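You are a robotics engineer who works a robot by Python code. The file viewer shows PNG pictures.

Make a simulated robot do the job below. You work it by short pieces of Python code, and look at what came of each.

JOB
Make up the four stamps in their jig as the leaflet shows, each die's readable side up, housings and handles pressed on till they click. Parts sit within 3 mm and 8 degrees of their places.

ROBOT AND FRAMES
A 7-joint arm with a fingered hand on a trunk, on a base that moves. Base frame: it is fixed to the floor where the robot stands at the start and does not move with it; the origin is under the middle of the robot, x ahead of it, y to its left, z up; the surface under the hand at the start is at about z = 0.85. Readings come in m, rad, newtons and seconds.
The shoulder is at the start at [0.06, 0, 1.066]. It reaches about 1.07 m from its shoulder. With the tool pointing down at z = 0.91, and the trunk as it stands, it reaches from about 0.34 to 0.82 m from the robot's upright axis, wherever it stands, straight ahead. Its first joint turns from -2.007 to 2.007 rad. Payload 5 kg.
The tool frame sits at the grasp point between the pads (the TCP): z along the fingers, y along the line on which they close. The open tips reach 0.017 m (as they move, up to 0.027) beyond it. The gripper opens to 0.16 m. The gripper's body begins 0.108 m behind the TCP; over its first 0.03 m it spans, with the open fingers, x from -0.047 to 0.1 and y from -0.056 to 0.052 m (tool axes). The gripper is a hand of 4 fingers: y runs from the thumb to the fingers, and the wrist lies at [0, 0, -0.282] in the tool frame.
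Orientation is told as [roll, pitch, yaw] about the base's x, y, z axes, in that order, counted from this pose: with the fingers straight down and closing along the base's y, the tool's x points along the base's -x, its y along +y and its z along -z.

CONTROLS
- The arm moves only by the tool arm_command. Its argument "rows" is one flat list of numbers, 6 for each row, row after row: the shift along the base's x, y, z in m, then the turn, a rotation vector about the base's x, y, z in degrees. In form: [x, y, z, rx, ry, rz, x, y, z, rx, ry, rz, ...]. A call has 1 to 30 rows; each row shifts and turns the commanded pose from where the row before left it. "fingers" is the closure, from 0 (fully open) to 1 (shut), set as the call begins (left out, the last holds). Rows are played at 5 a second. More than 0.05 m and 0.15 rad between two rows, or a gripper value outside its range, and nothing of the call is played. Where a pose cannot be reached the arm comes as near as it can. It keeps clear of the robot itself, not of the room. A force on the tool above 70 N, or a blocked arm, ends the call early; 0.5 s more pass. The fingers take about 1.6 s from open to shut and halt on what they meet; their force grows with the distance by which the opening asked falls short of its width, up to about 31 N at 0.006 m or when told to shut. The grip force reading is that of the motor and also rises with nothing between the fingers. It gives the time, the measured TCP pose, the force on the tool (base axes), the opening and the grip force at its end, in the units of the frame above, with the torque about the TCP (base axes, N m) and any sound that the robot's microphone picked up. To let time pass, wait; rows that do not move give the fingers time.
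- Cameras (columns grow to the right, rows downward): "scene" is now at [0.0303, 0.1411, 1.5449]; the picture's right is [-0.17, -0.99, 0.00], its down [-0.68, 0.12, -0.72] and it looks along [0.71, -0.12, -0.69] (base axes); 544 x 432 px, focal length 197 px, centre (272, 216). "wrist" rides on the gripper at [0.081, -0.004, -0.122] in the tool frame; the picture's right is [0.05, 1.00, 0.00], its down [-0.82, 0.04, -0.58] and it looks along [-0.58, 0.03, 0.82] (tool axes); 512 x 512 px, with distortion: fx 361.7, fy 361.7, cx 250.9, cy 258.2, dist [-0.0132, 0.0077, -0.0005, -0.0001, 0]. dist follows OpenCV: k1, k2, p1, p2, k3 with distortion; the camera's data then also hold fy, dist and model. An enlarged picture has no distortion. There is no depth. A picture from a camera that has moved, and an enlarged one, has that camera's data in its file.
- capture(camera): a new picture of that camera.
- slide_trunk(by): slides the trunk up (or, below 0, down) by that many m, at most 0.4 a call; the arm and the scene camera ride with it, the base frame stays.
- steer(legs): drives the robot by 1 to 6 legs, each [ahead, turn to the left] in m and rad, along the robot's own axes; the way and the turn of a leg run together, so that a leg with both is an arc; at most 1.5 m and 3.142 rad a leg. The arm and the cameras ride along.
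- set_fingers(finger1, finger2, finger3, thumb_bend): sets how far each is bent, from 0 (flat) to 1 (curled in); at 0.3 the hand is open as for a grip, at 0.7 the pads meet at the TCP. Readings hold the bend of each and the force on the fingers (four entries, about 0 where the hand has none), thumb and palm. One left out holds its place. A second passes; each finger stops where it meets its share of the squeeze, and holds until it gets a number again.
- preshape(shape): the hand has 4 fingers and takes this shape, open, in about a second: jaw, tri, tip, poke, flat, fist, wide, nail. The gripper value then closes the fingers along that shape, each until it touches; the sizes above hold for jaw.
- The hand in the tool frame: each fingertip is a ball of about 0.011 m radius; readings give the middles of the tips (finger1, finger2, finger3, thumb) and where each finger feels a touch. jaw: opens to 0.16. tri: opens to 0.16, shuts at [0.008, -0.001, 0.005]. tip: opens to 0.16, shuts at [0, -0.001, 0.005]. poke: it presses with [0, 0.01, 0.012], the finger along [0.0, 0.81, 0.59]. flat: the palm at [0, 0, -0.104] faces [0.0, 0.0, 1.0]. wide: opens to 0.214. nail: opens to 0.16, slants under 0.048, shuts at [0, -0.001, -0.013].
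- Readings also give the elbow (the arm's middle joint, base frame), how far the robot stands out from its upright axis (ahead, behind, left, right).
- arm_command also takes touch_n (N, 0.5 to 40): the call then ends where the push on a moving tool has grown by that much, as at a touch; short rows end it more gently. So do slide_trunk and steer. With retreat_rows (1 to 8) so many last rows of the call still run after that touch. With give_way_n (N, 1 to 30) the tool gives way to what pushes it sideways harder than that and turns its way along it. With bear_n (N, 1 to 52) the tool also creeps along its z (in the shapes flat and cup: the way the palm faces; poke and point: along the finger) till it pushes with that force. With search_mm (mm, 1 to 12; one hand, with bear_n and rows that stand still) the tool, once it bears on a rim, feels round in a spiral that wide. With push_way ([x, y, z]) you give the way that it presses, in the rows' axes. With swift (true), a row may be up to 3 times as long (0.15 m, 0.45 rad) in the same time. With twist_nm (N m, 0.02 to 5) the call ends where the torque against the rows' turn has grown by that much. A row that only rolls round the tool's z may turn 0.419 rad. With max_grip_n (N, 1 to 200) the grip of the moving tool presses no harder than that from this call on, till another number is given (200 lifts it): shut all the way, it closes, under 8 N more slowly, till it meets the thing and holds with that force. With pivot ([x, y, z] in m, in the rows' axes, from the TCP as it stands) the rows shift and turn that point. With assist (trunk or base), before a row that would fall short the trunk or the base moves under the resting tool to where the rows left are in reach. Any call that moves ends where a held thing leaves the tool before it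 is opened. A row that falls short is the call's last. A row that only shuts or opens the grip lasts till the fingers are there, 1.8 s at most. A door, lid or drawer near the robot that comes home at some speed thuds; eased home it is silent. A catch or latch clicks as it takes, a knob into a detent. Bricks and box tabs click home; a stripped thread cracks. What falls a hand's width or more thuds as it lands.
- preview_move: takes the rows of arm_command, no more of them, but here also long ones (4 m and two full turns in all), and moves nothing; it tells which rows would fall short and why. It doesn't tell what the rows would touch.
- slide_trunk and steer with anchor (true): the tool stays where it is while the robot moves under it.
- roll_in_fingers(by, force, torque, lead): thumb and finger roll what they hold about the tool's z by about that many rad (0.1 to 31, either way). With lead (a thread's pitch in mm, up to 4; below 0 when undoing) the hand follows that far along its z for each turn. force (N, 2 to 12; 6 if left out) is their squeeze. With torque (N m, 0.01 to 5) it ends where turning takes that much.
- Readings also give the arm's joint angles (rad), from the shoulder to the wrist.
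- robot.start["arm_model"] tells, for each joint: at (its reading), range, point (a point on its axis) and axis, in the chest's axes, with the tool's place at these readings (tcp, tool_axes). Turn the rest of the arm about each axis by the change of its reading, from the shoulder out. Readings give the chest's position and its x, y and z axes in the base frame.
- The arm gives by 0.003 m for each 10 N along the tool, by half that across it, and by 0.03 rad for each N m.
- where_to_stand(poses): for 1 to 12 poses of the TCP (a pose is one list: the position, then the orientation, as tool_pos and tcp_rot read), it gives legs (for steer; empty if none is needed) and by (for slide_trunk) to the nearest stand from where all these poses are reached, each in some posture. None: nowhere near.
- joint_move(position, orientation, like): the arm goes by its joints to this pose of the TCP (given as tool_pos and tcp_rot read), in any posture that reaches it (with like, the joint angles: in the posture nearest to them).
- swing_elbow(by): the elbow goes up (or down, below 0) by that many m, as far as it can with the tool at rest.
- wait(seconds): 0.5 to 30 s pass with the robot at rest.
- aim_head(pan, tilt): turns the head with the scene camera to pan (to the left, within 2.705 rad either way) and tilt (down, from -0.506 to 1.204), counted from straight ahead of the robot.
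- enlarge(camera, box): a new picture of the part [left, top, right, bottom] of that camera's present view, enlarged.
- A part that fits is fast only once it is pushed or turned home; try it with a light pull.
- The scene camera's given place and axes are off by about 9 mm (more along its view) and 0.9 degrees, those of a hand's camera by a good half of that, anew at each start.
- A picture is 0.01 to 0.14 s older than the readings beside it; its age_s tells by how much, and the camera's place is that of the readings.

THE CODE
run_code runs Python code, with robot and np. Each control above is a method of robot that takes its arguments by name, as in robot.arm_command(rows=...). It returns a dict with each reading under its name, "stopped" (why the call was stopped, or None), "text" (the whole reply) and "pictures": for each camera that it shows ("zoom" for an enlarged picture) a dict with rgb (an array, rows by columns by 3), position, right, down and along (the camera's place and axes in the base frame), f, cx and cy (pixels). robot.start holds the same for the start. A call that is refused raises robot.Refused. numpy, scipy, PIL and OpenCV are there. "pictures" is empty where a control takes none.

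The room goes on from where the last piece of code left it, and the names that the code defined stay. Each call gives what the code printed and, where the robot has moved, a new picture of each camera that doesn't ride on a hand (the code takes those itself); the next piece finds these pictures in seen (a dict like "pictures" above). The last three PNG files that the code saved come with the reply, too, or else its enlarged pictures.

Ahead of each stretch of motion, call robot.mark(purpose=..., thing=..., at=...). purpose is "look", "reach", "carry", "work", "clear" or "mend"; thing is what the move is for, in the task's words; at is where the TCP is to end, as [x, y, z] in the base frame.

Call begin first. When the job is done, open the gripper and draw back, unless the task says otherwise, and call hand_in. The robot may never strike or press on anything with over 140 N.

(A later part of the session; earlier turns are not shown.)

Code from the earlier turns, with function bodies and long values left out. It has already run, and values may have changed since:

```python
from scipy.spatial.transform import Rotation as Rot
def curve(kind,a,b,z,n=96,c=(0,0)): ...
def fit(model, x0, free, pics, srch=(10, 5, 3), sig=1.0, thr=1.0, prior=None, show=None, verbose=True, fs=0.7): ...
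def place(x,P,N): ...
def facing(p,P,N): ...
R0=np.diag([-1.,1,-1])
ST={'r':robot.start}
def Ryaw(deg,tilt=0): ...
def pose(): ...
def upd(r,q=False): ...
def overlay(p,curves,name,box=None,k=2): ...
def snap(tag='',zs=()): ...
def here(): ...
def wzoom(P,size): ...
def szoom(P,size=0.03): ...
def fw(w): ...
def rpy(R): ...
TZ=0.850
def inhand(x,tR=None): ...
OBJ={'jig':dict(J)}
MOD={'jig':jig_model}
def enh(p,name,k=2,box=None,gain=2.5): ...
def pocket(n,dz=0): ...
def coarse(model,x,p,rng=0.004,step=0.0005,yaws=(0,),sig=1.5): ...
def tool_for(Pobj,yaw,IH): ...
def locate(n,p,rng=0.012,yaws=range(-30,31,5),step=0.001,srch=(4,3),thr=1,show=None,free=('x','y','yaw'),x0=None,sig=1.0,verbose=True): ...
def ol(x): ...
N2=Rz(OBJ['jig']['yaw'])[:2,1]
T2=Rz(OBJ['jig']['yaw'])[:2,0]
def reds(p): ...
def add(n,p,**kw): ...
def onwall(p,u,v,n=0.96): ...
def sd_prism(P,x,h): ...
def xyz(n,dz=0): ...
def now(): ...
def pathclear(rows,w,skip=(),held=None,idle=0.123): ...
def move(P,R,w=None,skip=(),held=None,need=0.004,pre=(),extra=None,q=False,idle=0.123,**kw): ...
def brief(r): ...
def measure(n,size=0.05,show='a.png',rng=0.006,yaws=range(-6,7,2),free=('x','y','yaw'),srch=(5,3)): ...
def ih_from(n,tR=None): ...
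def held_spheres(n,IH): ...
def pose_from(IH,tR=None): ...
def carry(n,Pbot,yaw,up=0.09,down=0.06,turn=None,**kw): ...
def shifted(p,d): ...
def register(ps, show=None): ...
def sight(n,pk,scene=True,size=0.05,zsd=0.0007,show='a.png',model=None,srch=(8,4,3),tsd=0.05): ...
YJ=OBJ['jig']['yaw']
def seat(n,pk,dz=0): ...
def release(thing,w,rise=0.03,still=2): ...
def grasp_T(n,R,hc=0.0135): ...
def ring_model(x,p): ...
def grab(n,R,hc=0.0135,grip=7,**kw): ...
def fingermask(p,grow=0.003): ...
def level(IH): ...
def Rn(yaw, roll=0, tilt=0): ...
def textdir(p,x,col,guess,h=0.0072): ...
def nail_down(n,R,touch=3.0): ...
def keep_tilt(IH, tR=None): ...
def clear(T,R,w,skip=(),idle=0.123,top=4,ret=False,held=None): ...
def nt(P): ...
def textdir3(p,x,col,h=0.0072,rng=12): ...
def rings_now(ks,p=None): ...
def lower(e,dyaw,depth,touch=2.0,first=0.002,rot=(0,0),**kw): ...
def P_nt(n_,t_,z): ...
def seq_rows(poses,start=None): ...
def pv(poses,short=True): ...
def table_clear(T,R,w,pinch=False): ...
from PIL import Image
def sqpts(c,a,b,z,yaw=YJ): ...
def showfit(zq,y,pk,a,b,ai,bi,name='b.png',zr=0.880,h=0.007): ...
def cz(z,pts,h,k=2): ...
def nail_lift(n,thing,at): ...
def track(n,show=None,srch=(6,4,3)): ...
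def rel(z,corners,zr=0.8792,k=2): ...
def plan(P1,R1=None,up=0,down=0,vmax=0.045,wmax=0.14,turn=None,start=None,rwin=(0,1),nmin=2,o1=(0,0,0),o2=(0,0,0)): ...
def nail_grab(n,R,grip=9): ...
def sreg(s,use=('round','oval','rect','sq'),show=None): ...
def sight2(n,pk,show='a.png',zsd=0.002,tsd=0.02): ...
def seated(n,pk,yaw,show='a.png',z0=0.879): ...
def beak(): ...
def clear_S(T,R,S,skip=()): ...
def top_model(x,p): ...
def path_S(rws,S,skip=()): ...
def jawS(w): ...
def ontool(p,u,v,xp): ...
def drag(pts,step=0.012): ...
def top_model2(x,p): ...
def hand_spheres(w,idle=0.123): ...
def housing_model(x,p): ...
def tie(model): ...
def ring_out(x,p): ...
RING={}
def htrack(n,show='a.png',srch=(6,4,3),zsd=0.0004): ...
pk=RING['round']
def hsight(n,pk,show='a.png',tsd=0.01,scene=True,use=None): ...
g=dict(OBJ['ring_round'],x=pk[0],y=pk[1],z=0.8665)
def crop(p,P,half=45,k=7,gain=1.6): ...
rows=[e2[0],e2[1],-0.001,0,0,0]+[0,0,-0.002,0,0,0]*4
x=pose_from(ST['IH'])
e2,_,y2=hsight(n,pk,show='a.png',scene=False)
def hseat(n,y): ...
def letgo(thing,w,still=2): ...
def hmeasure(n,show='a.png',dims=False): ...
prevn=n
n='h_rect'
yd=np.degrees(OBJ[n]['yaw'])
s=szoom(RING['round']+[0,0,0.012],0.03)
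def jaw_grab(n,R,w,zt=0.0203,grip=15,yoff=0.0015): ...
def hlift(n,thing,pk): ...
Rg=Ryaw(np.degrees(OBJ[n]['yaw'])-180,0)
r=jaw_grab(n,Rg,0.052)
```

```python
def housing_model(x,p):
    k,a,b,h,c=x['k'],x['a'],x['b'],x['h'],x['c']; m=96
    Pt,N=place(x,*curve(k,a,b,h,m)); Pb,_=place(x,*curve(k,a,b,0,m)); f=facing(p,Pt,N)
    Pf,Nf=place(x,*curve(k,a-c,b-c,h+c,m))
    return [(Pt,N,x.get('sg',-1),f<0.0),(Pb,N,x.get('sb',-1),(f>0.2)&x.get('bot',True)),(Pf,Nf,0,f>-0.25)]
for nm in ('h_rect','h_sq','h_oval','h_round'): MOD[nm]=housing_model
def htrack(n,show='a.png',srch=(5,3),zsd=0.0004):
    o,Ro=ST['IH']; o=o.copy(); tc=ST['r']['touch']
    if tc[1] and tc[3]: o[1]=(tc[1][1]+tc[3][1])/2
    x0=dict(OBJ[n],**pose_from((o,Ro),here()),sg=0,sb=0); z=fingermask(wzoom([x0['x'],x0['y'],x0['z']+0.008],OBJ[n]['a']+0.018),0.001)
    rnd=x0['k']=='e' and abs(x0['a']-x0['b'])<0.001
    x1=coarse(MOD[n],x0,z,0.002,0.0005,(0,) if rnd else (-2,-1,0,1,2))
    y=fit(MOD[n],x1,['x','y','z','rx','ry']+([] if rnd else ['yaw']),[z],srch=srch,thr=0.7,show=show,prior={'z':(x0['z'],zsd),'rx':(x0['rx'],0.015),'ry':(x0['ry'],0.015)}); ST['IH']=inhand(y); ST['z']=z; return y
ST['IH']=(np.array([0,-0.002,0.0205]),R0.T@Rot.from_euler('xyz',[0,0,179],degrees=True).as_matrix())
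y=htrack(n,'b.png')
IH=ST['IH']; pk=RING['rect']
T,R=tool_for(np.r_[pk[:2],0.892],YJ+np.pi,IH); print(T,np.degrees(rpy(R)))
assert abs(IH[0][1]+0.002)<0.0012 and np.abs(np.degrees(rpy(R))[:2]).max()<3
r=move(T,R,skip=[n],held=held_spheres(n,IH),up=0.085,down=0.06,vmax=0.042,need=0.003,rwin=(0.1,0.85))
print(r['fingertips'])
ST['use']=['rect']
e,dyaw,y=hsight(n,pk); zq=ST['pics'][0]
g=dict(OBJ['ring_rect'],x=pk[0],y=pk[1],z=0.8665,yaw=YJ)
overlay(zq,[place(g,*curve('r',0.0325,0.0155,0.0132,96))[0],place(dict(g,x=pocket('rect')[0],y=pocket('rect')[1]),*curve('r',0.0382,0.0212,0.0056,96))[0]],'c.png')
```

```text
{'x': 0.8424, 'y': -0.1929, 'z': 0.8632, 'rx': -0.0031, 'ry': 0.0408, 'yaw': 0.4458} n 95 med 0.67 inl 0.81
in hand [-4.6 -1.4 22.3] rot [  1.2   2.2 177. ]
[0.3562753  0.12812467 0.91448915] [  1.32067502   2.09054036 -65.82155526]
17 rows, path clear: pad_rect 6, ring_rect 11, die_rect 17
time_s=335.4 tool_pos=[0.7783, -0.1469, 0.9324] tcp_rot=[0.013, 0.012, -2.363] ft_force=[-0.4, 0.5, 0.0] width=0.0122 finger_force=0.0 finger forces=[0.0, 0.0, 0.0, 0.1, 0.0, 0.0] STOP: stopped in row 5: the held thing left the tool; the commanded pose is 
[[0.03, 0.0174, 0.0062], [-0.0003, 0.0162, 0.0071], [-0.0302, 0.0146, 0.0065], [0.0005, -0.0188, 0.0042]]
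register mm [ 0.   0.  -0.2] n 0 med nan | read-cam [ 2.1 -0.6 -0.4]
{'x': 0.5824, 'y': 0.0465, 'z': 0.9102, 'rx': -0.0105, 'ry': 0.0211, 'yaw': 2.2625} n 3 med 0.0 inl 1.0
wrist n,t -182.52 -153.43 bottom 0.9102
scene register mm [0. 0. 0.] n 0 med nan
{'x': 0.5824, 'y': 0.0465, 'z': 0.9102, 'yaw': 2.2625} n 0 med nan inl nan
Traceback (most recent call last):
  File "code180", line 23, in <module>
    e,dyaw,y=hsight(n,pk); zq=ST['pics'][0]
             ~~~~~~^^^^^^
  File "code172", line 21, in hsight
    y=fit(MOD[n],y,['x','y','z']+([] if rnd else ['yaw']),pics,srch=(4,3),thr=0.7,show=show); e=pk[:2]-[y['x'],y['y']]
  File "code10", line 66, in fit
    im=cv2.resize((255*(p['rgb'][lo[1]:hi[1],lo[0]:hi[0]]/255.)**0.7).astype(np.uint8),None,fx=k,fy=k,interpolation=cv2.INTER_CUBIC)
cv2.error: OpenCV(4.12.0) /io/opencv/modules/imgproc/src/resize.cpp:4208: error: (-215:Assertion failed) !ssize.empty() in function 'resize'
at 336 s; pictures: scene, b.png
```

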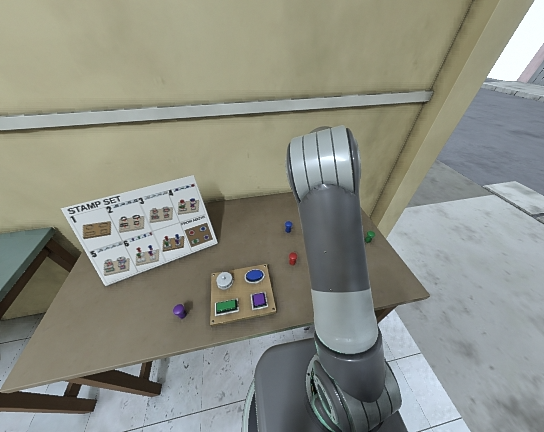

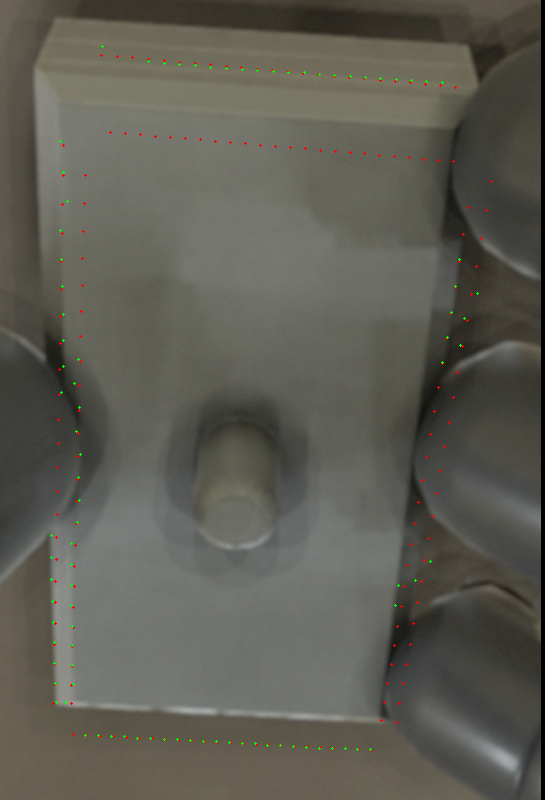

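```python
print(ST['r']['text'][-700:])
p=snap(); enh(p,'a.png',gain=1.5)
s=szoom(np.array([0.80,-0.15,0.86]),0.25); enh(s,'b.png',gain=1.3)
```

```text
r forces: [0.0, 0.0, 0.0, 0.1, 0.0, 0.0]
fingertips: [[0.03, 0.0174, 0.0062], [-0.0003, 0.0162, 0.0071], [-0.0302, 0.0146, 0.0065], [0.0005, -0.0188, 0.0042]]
joint angles: [-0.227, 0.564, -0.627, 1.642, 0.035, 1.222, 0.284]
elbow: [0.4175, -0.1, 1.373]
joints allow a turn about the tool's z of: [4.189, -3.665]
trunk travel left (down, up): [-0.674, 0.316]
robot x, y, heading: [0.1488, -0.2246, 0.34]
stands out: [0.716, 0.302, 0.345, 0.345]
chest position: [0.1492, -0.2242, 1.0646]
chest axes: [[0.9429, 0.3331, -0.0004], [-0.3331, 0.9429, 0.0004], [0.0005, -0.0002, 1.0]]
head pan, tilt: [-0.171, 0.763]
stopped in row 5: the held thing left the tool; the commanded pose is now the measured one
at 336 s; pictures: a.png, b.png
```

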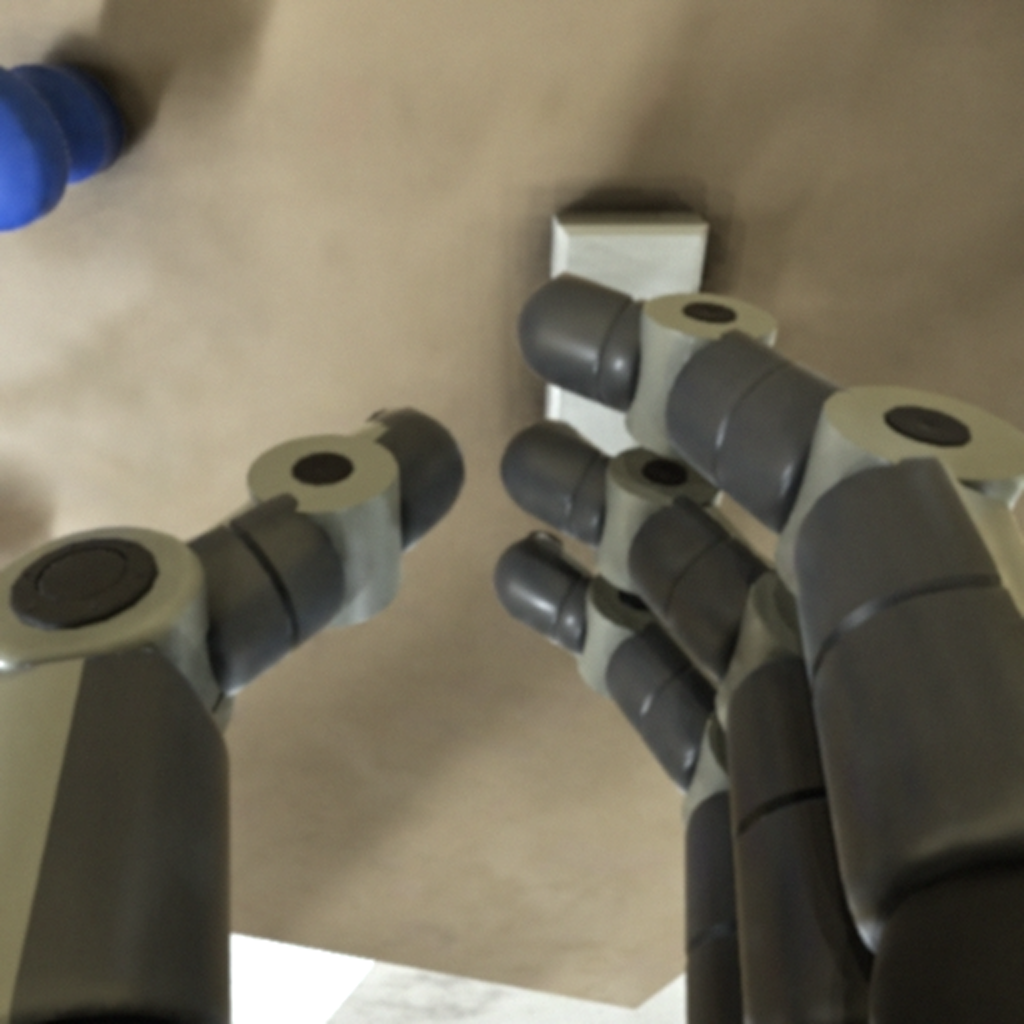

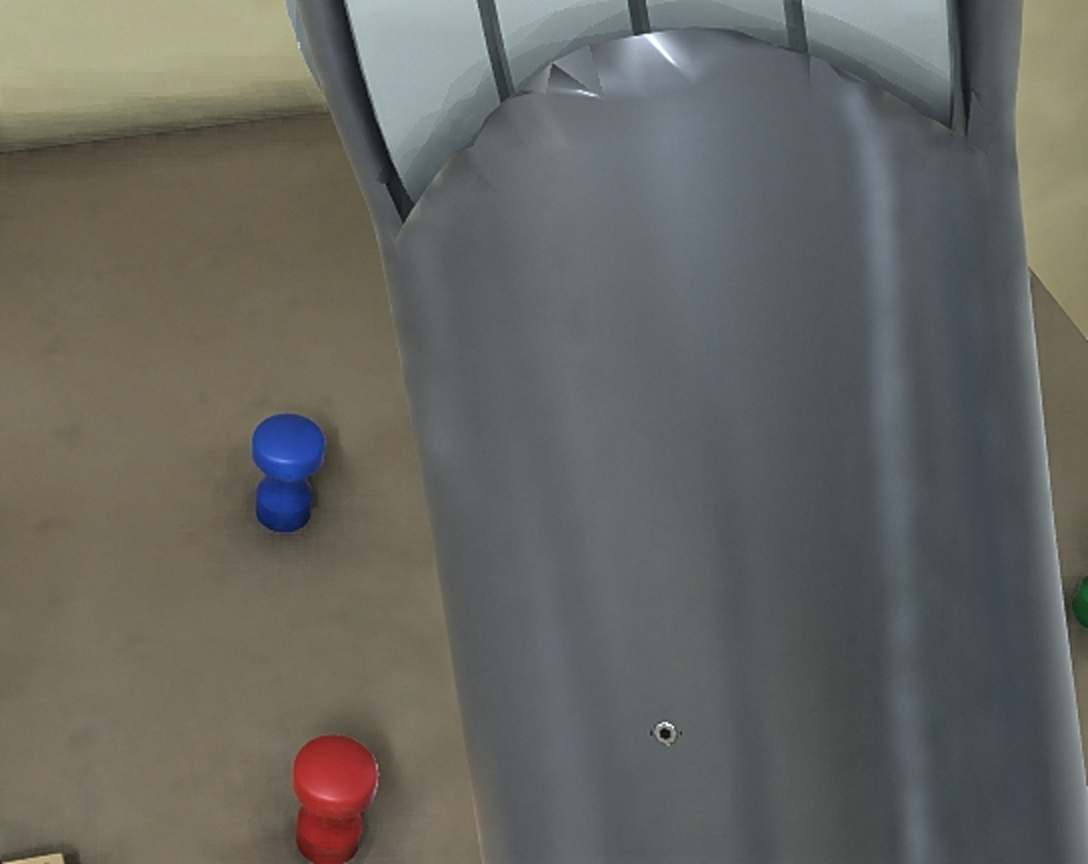

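```python
q=cz(p,[(553,220),(708,224)],0.8633); d=q[1]-q[0]; print(q,np.linalg.norm(d))
ax=np.array([-d[1],d[0],0]); ax/=np.linalg.norm(ax)
if ax@(now()[1]@[1,0,0])<0: ax=-ax
cc=q.mean(0)-ax*0.0363; OBJ[n].update(x=cc[0],y=cc[1],z=TZ,yaw=np.arctan2(ax[1],ax[0])); [OBJ[n].pop(k,None) for k in ('rx','ry','sg','sb')]
print(xyz(n),np.degrees(OBJ[n]['yaw']))
Rg=Ryaw(np.degrees(OBJ[n]['yaw'])-180,0)
robot.mark(purpose='mend',thing='rectangular grey housing, dropped',at=xyz(n,0.019).tolist())
r=move(xyz(n,0.042),Rg,w=0.054,skip=[n],vmax=0.015,need=0.004)
def housing_model0(x,p):
    k,a,b,h,c=x['k'],x['a'],x['b'],x['h'],x['c']; m=96
    Pt,N=place(x,*curve(k,a,b,h,m)); Pb,_=place(x,*curve(k,a,b,0,m)); f=facing(p,Pt,N)
    Pf,Nf=place(x,*curve(k,a-c,b-c,h+c,m))
    return [(Pt,N,x.get('sg',-1),f<0.0),(Pb,N,x.get('sb',-1),(f>0.2)&x.get('bot',True)),(Pf,Nf,-1,f>0.15)]
for nm in ('h_rect','h_sq','h_oval','h_round'): MOD[nm]=housing_model0
y=hmeasure(n); enh(ST['z'],'b.png',gain=1.3)
```

```text
[[ 0.81709582 -0.13280531  0.8633    ]
 [ 0.84530197 -0.16052901  0.8633    ]] 0.03954985085002439
[ 0.80575328 -0.17255558  0.85      ] 45.49421607958293
6 rows, path clear: handle blue 61, h_oval 72, h_sq 78
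time_s=337.3 tool_pos=[0.8057, -0.1717, 0.8915] tcp_rot=[-0.003, 0.003, -2.35] ft_force=[0.1, 0.4, 0.3] width=0.053 finger_force=0.1 finger forces=[0.0, 0.0, 0.0, 0.0, 0.0, 0.1]  
{'x': 0.8052, 'y': -0.175, 'yaw': 0.8224} n 120 med 0.23 inl 0.79
shift [-0.5 -2. ] 1.6
at 337 s; pictures: scene, a.png, b.png
```

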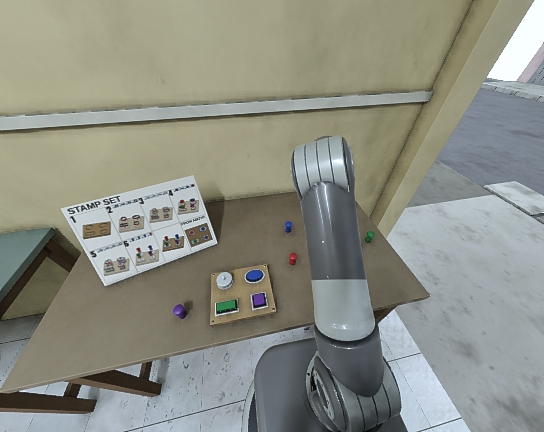

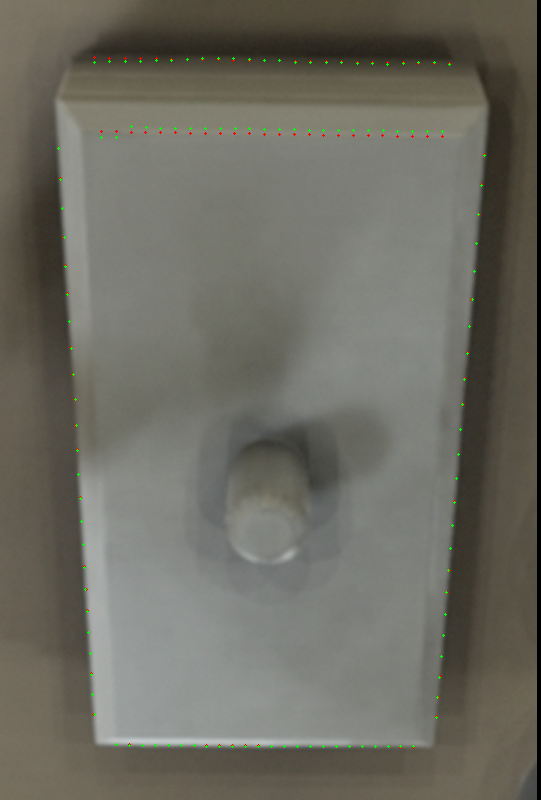

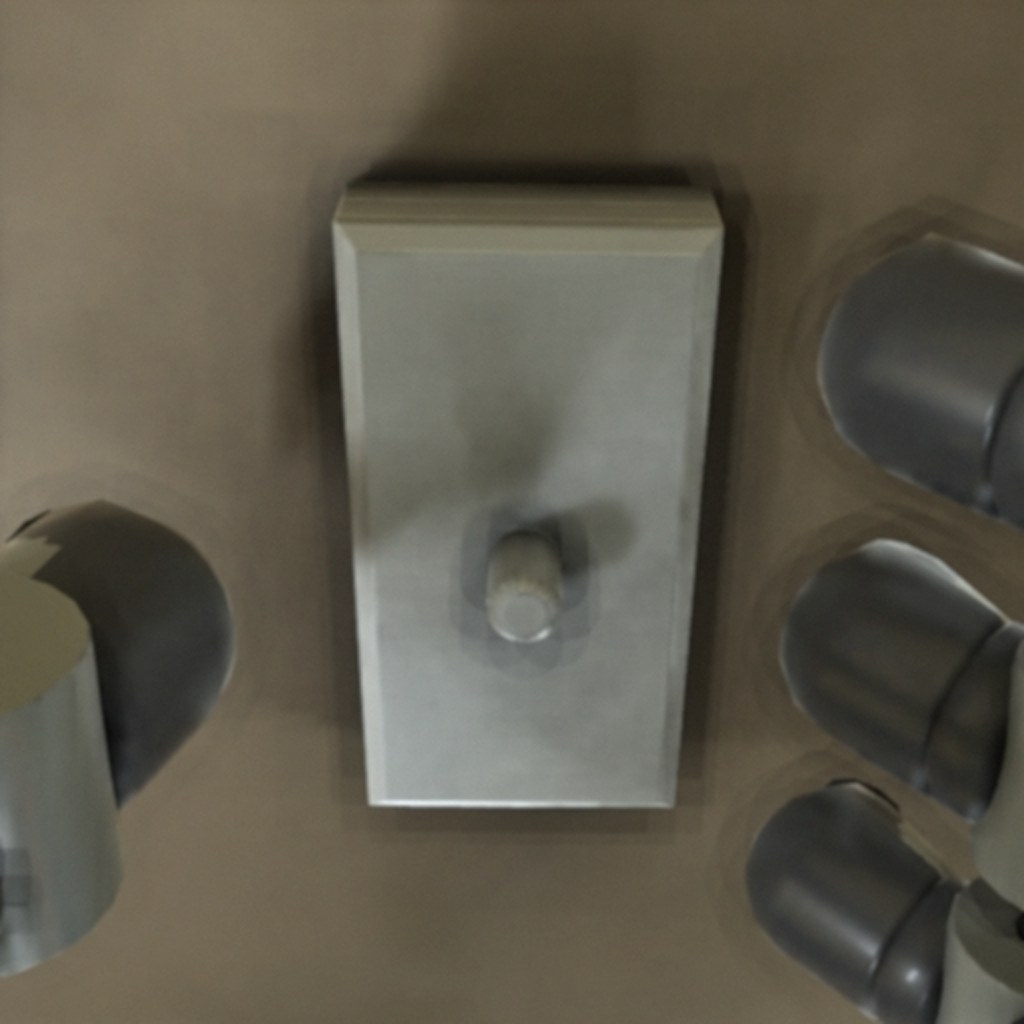

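```python
def jaw_down(n,R,w=None,yoff=0.002):
    t,Ra=now(); T=np.r_[xyz(n)[:2],TZ+0.0225]+R@[0,yoff,0]; e=T-t; rv=np.degrees(Rot.from_matrix(R@Ra.T).as_rotvec())
    rows=[e[0]*0.6,e[1]*0.6,e[2]*0.2,*(rv*0.6), e[0]*0.4,e[1]*0.4,e[2]*0.3,*(rv*0.4), 0,0,e[2]*0.28,0,0,0, 0,0,e[2]*0.22,0,0,0]+[0,0,-0.0012,0,0,0]*6
    kw={} if w is None else dict(fingers=fw(w))
    r=upd(robot.arm_command(rows=[float(a) for a in rows],touch_n=2.5,**kw)); print('at mm',((now()[0]-np.r_[xyz(n)[:2],TZ])*1000).round(1)); return r
Rg=Rn(np.degrees(OBJ[n]['yaw'])-180,1.0,0)
r=jaw_down(n,Rg); print(r['fingertips'])
```

```text
time_s=339.8 tool_pos=[0.8059, -0.1754, 0.8689] tcp_rot=[0.02, -0.004, -2.32] ft_force=[0.0, 0.5, 1.6] width=0.0534 finger_force=0.0 finger forces=[0.0, 0.0, 0.0, 0.1, 0.6, 0.0] STOP: stopped in row 9: the force on the tool changed by as much as was aske
   > touch: [-, -, -, [0.0039, -0.0454, 0.0175]]
at mm [ 0.6 -1.5 19.6]
[[0.0298, 0.0369, 0.007], [0.0003, 0.0379, 0.0067], [-0.0305, 0.0384, 0.0062], [0.0002, -0.0401, 0.0038]]
at 340 s; pictures: scene
```

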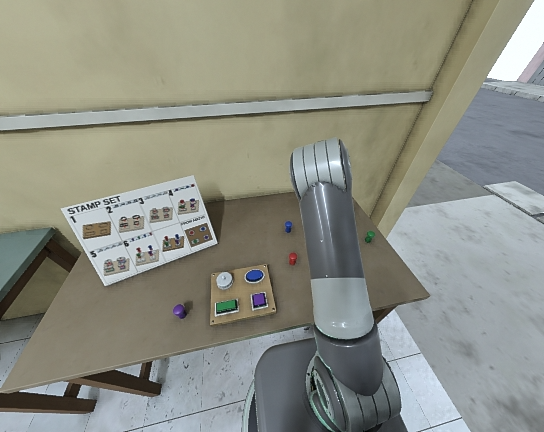

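```python
def htrack(n,show='a.png',srch=(5,3),zsd=0.0006):
    o,Ro=ST['IH']; o=o.copy(); tc=ST['r']['touch']
    if tc[1] and tc[3]: o[1]=(tc[1][1]+tc[3][1])/2
    x0=dict(OBJ[n],**pose_from((o,Ro),here()),sg=0,sb=0); z=fingermask(wzoom([x0['x'],x0['y'],x0['z']+0.008],OBJ[n]['a']+0.018),0.001)
    rnd=x0['k']=='e' and abs(x0['a']-x0['b'])<0.001
    y=fit(MOD[n],x0,['x','y','z','rx','ry']+([] if rnd else ['yaw']),[z],srch=(9,)+srch,thr=0.7,show=show,prior={'z':(x0['z'],zsd),'rx':(x0['rx'],0.015),'ry':(x0['ry'],0.015)}); ST['IH']=inhand(y); ST['z']=z; return y
def jaw_close(n,grip=8):
    r=upd(robot.arm_command(rows=[0]*24,fingers=1.0,max_grip_n=grip))
    if r['finger_force']<0.6*grip: r=upd(robot.arm_command(rows=[0]*12))
    print(r['fingertips']); ST['IH']=ih_from(n); return r
r=jaw_close(n); y=htrack(n,'b.png')
y=hlift(n,'rectangular grey housing',RING['rect'])
```

```text
time_s=341.3 tool_pos=[0.8058, -0.1754, 0.8689] tcp_rot=[0.02, -0.004, -2.32] ft_force=[-0.2, 0.0, 0.2] width=0.0345 finger_force=7.8 finger forces=[2.9, 3.1, 1.8, 0.0, 8.1, 0.0]  
   > mean force: [-0.27, 0.02, 0.98]
   > touch: [[0.0293, 0.0159, 0.0065], [0.0003, 0.0175, 0.0069], [-0.0308, 0.0187, 0.0061], [0.0011, -0.022, 0.0042]]
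[[0.03, 0.024, 0.0052], [0.0004, 0.0252, 0.0074], [-0.0296, 0.0266, 0.0058], [0.0005, -0.0319, 0.0041]]
{'x': 0.8044, 'y': -0.1746, 'z': 0.8501, 'rx': -0.0109, 'ry': 0.004, 'yaw': 0.8556} n 98 med 0.25 inl 0.99
in hand [ 0.7 -2.7 20. ] rot [   0.8    0.3 -178.1]
time_s=342.5 tool_pos=[0.8055, -0.1757, 0.8841] tcp_rot=[0.02, -0.004, -2.32] ft_force=[-0.7, -0.5, -0.5] width=0.0343 finger_force=7.8 finger forces=[2.9, 3.0, 1.8, 0.0, 7.7, 0.1]  
   > touch: [[0.0313, 0.0162, 0.0061], [0.0003, 0.0176, 0.0067], [-0.031, 0.0183, 0.0062], [-0.0001, -0.0214, 0.0052]]
[[0.03, 0.024, 0.0052], [0.0004, 0.0252, 0.0074], [-0.0296, 0.0266, 0.0058], [0.0005, -0.0319, 0.0041]]
{'x': 0.8053, 'y': -0.174, 'z': 0.8634, 'rx': 0.0064, 'ry': 0.0073, 'yaw': 0.8533} n 99 med 0.1 inl 1.0
in hand [ 1.1 -2.8 19.8] rot [   1.7   -0.3 -178.2]
at 343 s; pictures: scene, b.png, a.png
```

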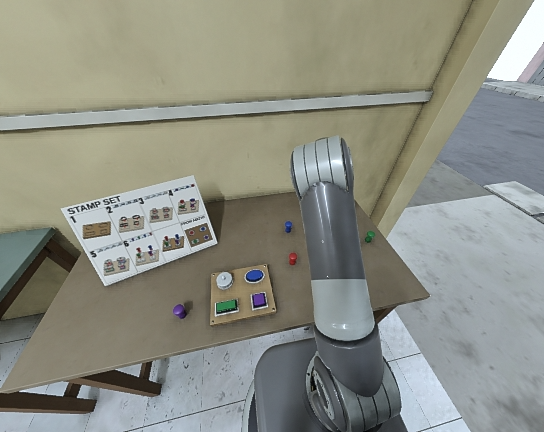

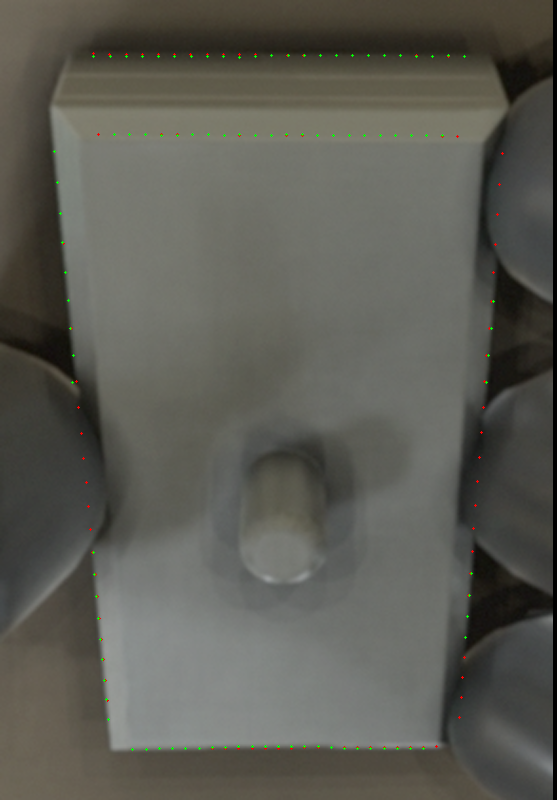

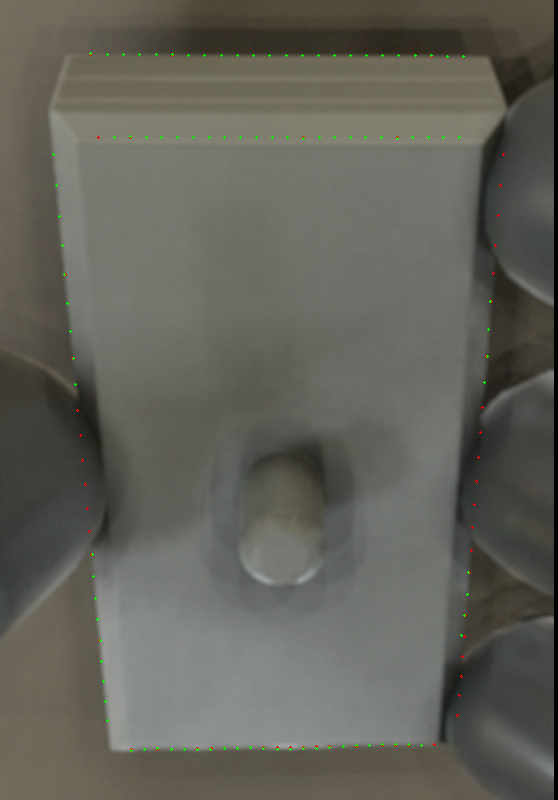

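```python
IH=ST['IH']; pk=RING['rect']
T,R=tool_for(np.r_[pk[:2],0.892],YJ+np.pi,IH); print(T,np.degrees(rpy(R)))
r=move(T,R,skip=[n],held=held_spheres(n,IH),up=0.07,down=0.045,vmax=0.036,need=0.003,rwin=(0.1,0.85))
print(r['fingertips'])
assert not r['stopped']
ST['use']=['rect']
e,dyaw,y=hsight(n,pk); zq=ST['pics'][0]
g=dict(OBJ['ring_rect'],x=pk[0],y=pk[1],z=0.8665,yaw=YJ)
overlay(zq,[place(g,*curve('r',0.0325,0.0155,0.0132,96))[0],place(dict(g,x=pocket('rect')[0],y=pocket('rect')[1]),*curve('r',0.0382,0.0212,0.0056,96))[0]],'c.png')
```

```text
[0.35940187 0.12412899 0.91186956] [  1.72070494  -0.2016532  -70.7101733 ]
18 rows, path clear: pad_rect 6, ring_rect 11, die_rect 17
time_s=346.5 tool_pos=[0.3594, 0.1245, 0.9111] tcp_rot=[0.027, 0.001, -1.238] ft_force=[0.1, -0.5, -0.4] width=0.0348 finger_force=7.9 finger forces=[2.7, 3.0, 2.2, 0.0, 7.9, 0.1]  
   > touch: [[0.0294, 0.0157, 0.0057], [-0.0004, 0.017, 0.0072], [-0.0314, 0.0171, 0.0045], [0.0002, -0.0221, 0.0039]]
[[0.0299, 0.0252, 0.0057], [0.0004, 0.0252, 0.0074], [-0.0303, 0.0255, 0.0059], [0.0005, -0.0319, 0.0041]]
register mm [-0.6  0.3 -0.7] n 110 med 0.33 | read-cam [ 0.6  1.  -1.4]
{'x': 0.3557, 'y': 0.124, 'z': 0.892, 'rx': -0.012, 'ry': 0.0036, 'yaw': 1.929} n 67 med 0.27 inl 0.97
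wrist n,t 1.31 0.2 bottom 0.892
scene register mm [-0.   0.2  0. ] n 202 med 0.24
{'x': 0.3556, 'y': 0.124, 'z': 0.8919, 'yaw': 1.9275} n 94 med 0.36 inl 0.91
stereo n,t 1.35 0.18 bottom 0.8919
dyaw 0.65 tilt [-0.7  0.2]
at 347 s; pictures: scene, a.png, c.png
```

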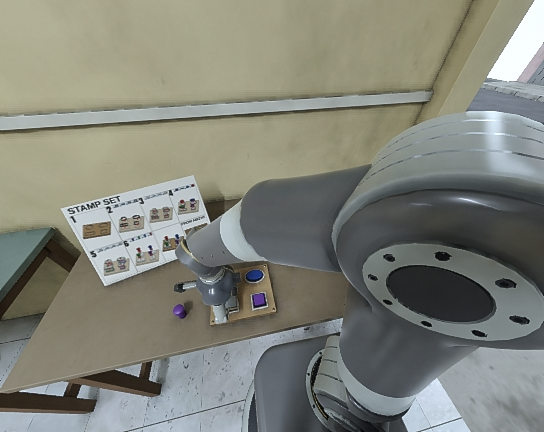

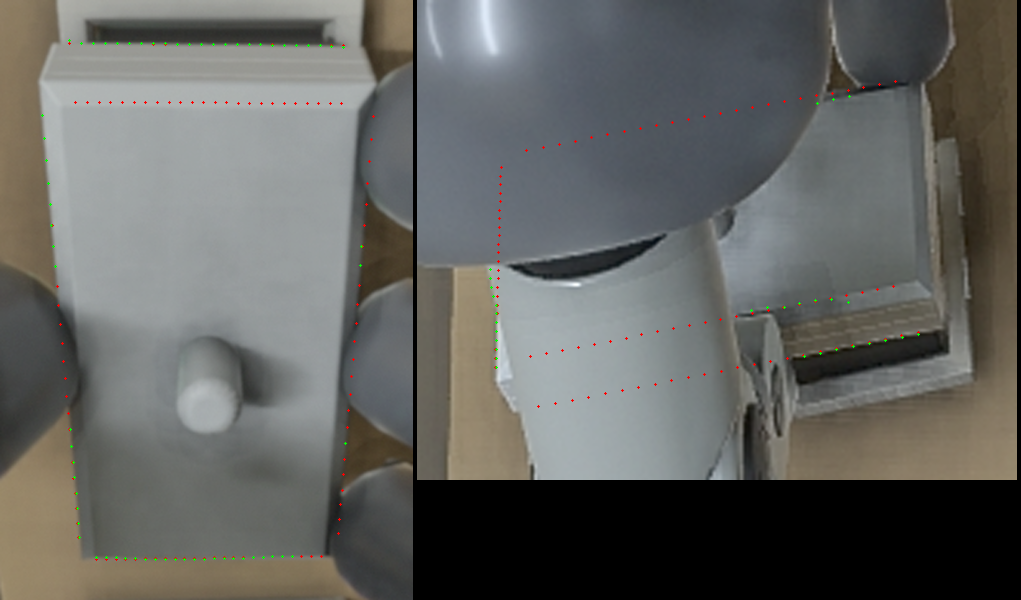

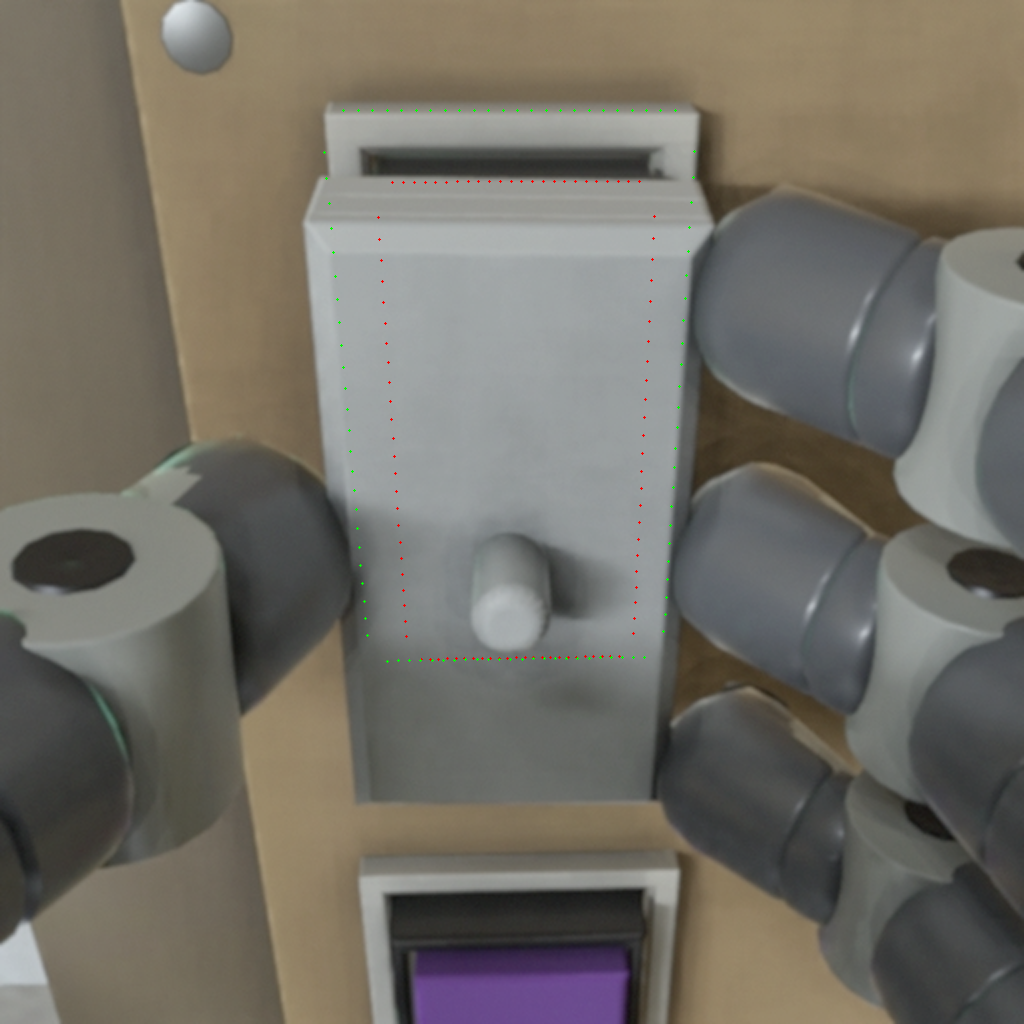

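```python
RING['rect']=RING['rect']-np.r_[N2*0.0003,0]; pk=RING['rect']
ST['IH']=inhand(y,ST['tR'])
r=lower(e-N2*0.0003,dyaw,0.0097,touch=3.5)
e,dyaw,y=hsight(n,pk); enh(ST['pics'][0],'c.png',gain=1.2); s0=ST['pics'][1]
```

```text
in hand [ 1.  -2.9 19.8] rot [   2.     0.6 -178.5]
time_s=347.7 tool_pos=[0.3608, 0.125, 0.9022] tcp_rot=[0.027, 0.003, -1.225] ft_force=[-0.1, -0.2, -0.2] width=0.0348 finger_force=8.4 finger forces=[2.6, 3.0, 2.3, 0.1, 7.8, 0.0]  
   > touch: [[0.0296, 0.0158, 0.0067], [0.0003, 0.0172, 0.0073], [-0.0314, 0.017, 0.0049], [-0.0005, -0.0229, 0.005]]
part at {'x': 0.3583, 'y': 0.1245, 'z': 0.8828, 'yaw': 1.9445, 'rx': -0.0131, 'ry': 0.0021}
register mm [-1.8 -0.2 -0.5] n 107 med 0.45 | read-cam [-0.1  1.3 -1. ]
{'x': 0.3566, 'y': 0.1236, 'z': 0.8828, 'rx': -0.0128, 'ry': 0.0016, 'yaw': 1.9446} n 68 med 0.18 inl 0.96
wrist n,t 0.33 -0.58 bottom 0.8828
scene register mm [-0.   0.1  0. ] n 197 med 0.23
{'x': 0.3566, 'y': 0.1235, 'z': 0.8827, 'yaw': 1.9436} n 97 med 0.24 inl 0.93
stereo n,t 0.36 -0.63 bottom 0.8827
dyaw -0.27 tilt [-0.7  0.1]
at 348 s; pictures: scene, a.png, c.png
```

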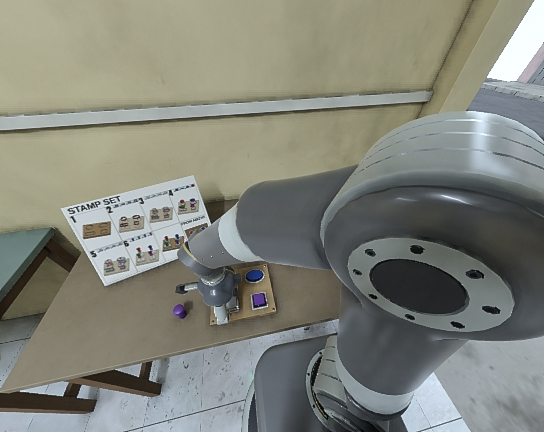

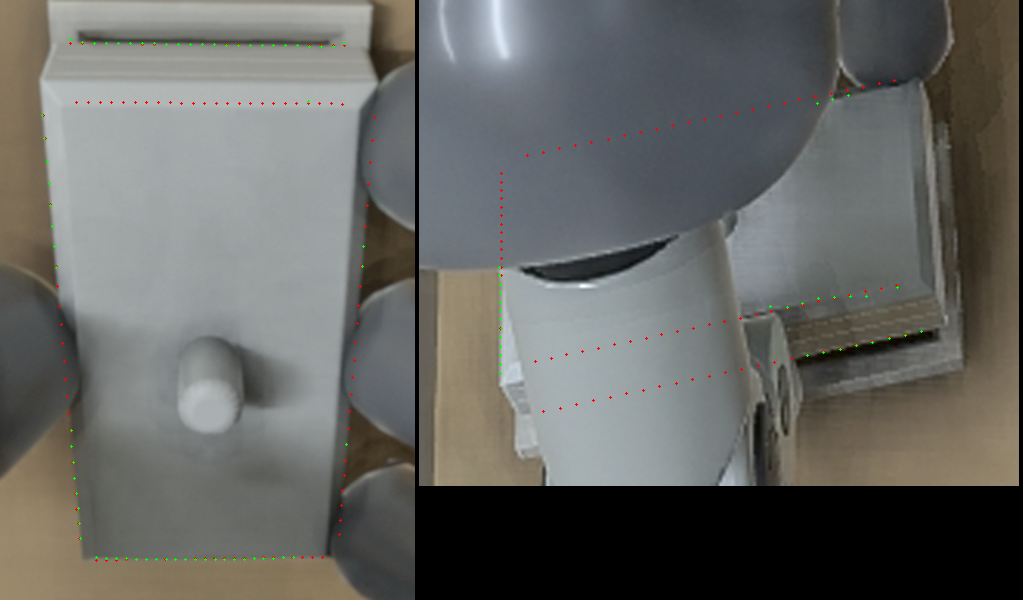

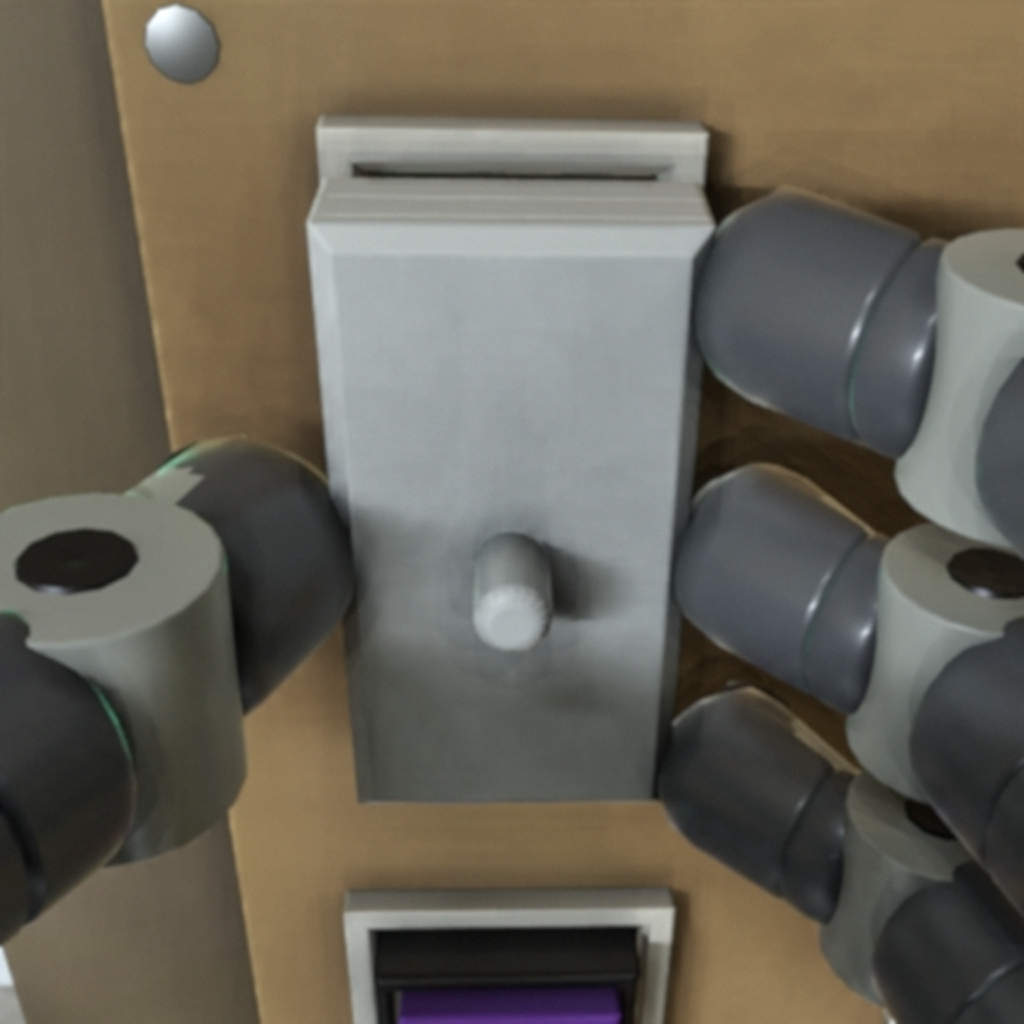

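```python
def hpress(thing,pk,e,dyaw=0,depth=0.0105,touch=9):
    robot.mark(purpose='work',thing=thing+', pressing it on',at=[float(pk[0]),float(pk[1]),0.894])
    rows=[e[0],e[1],-0.0008,0,0,np.degrees(dyaw)]+[0,0,-0.0015,0,0,0]*int(round(depth/0.0015))
    r=upd(robot.arm_command(rows=[float(a) for a in rows],touch_n=touch)); x=pose_from(ST['IH']); print('bottom',round(x['z'],4),r['fingertips']); return r
r=hpress('rectangular grey housing',pk,e,dyaw*0.5)
e2,_,y2=hsight(n,pk,show='a.png',scene=False,tsd=0.03)
```

```text
time_s=349.7 tool_pos=[0.3595, 0.1254, 0.8934] tcp_rot=[0.029, 0.005, -1.225] ft_force=[-0.4, -1.4, 8.5] width=0.0348 finger_force=7.8 finger forces=[2.9, 4.3, 2.1, 0.0, 10.2, 0.0]  
   > touch: [[0.0293, 0.0159, 0.0058], [0.0002, 0.0168, 0.0057], [-0.0315, 0.017, 0.006], [0.0003, -0.0217, 0.004]]
   > heard: snap
bottom 0.8739 [[0.0299, 0.0252, 0.0057], [-0.0002, 0.0254, 0.0059], [-0.0303, 0.0255, 0.0059], [0.0005, -0.0319, 0.0041]]
register mm [-0.3 -1.4 -0.4] n 103 med 0.21 | read-cam [-0.4 -0.3 -0.8]
{'x': 0.3569, 'y': 0.1252, 'z': 0.8751, 'rx': -0.0549, 'ry': -0.0357, 'yaw': 1.9539} n 86 med 0.19 inl 0.97
wrist n,t -0.53 0.83 bottom 0.8751
dyaw -0.86 tilt [-3.1 -2. ]
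at 350 s; pictures: scene, a.png
```

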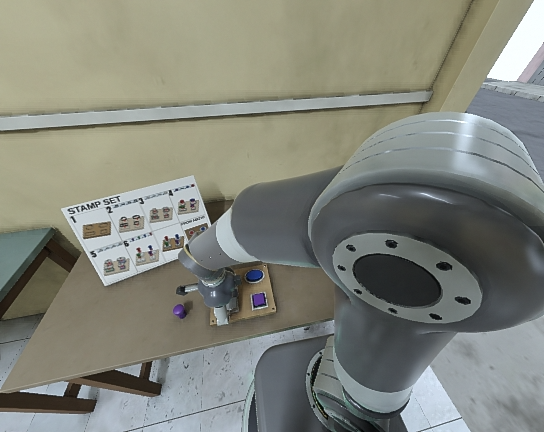

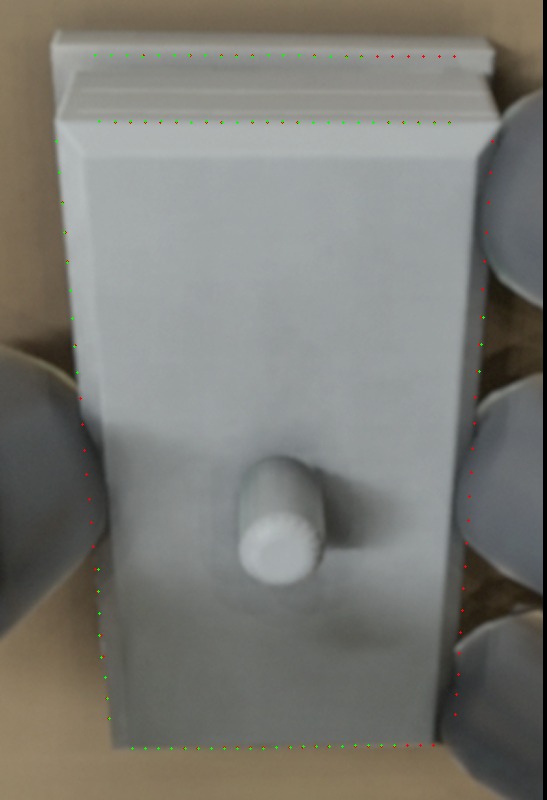

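```python
def hpull(thing,pk,s0,Q,up=0.0095):
    robot.mark(purpose='work',thing=thing+', light pull to check the snap',at=[float(pk[0]),float(pk[1]),0.902])
    r=upd(robot.arm_command(rows=[0,0,up/3,0,0,0]*3)); x=pose_from(ST['IH']); print('bottom',round(x['z'],4))
    s=szoom(pk+[0,0,0.015],0.025); Image.fromarray(np.hstack([crop(s0,Q,35,8),crop(s,Q,35,8)])).save('a.png')
    z=wzoom(pk+[0,0,0.02],0.055); enh(z,'b.png',gain=1.4); return r
r=hpull('rectangular grey housing',pk,s0,pk+np.r_[-N2*0.015+T2*0.02,0.006])
```

```text
time_s=350.6 tool_pos=[0.3588, 0.1257, 0.8995] tcp_rot=[0.027, 0.003, -1.225] ft_force=[0.5, -0.2, -1.1] width=0.0348 finger_force=7.5 finger forces=[2.8, 4.0, 2.1, 0.0, 8.9, 0.1]  
   > touch: [[0.0303, 0.016, 0.0058], [-0.0004, 0.0168, 0.0056], [-0.0308, 0.0182, 0.0062], [-0.0006, -0.0224, 0.0043]]
bottom 0.8804
at 351 s; pictures: scene, a.png, b.png
```

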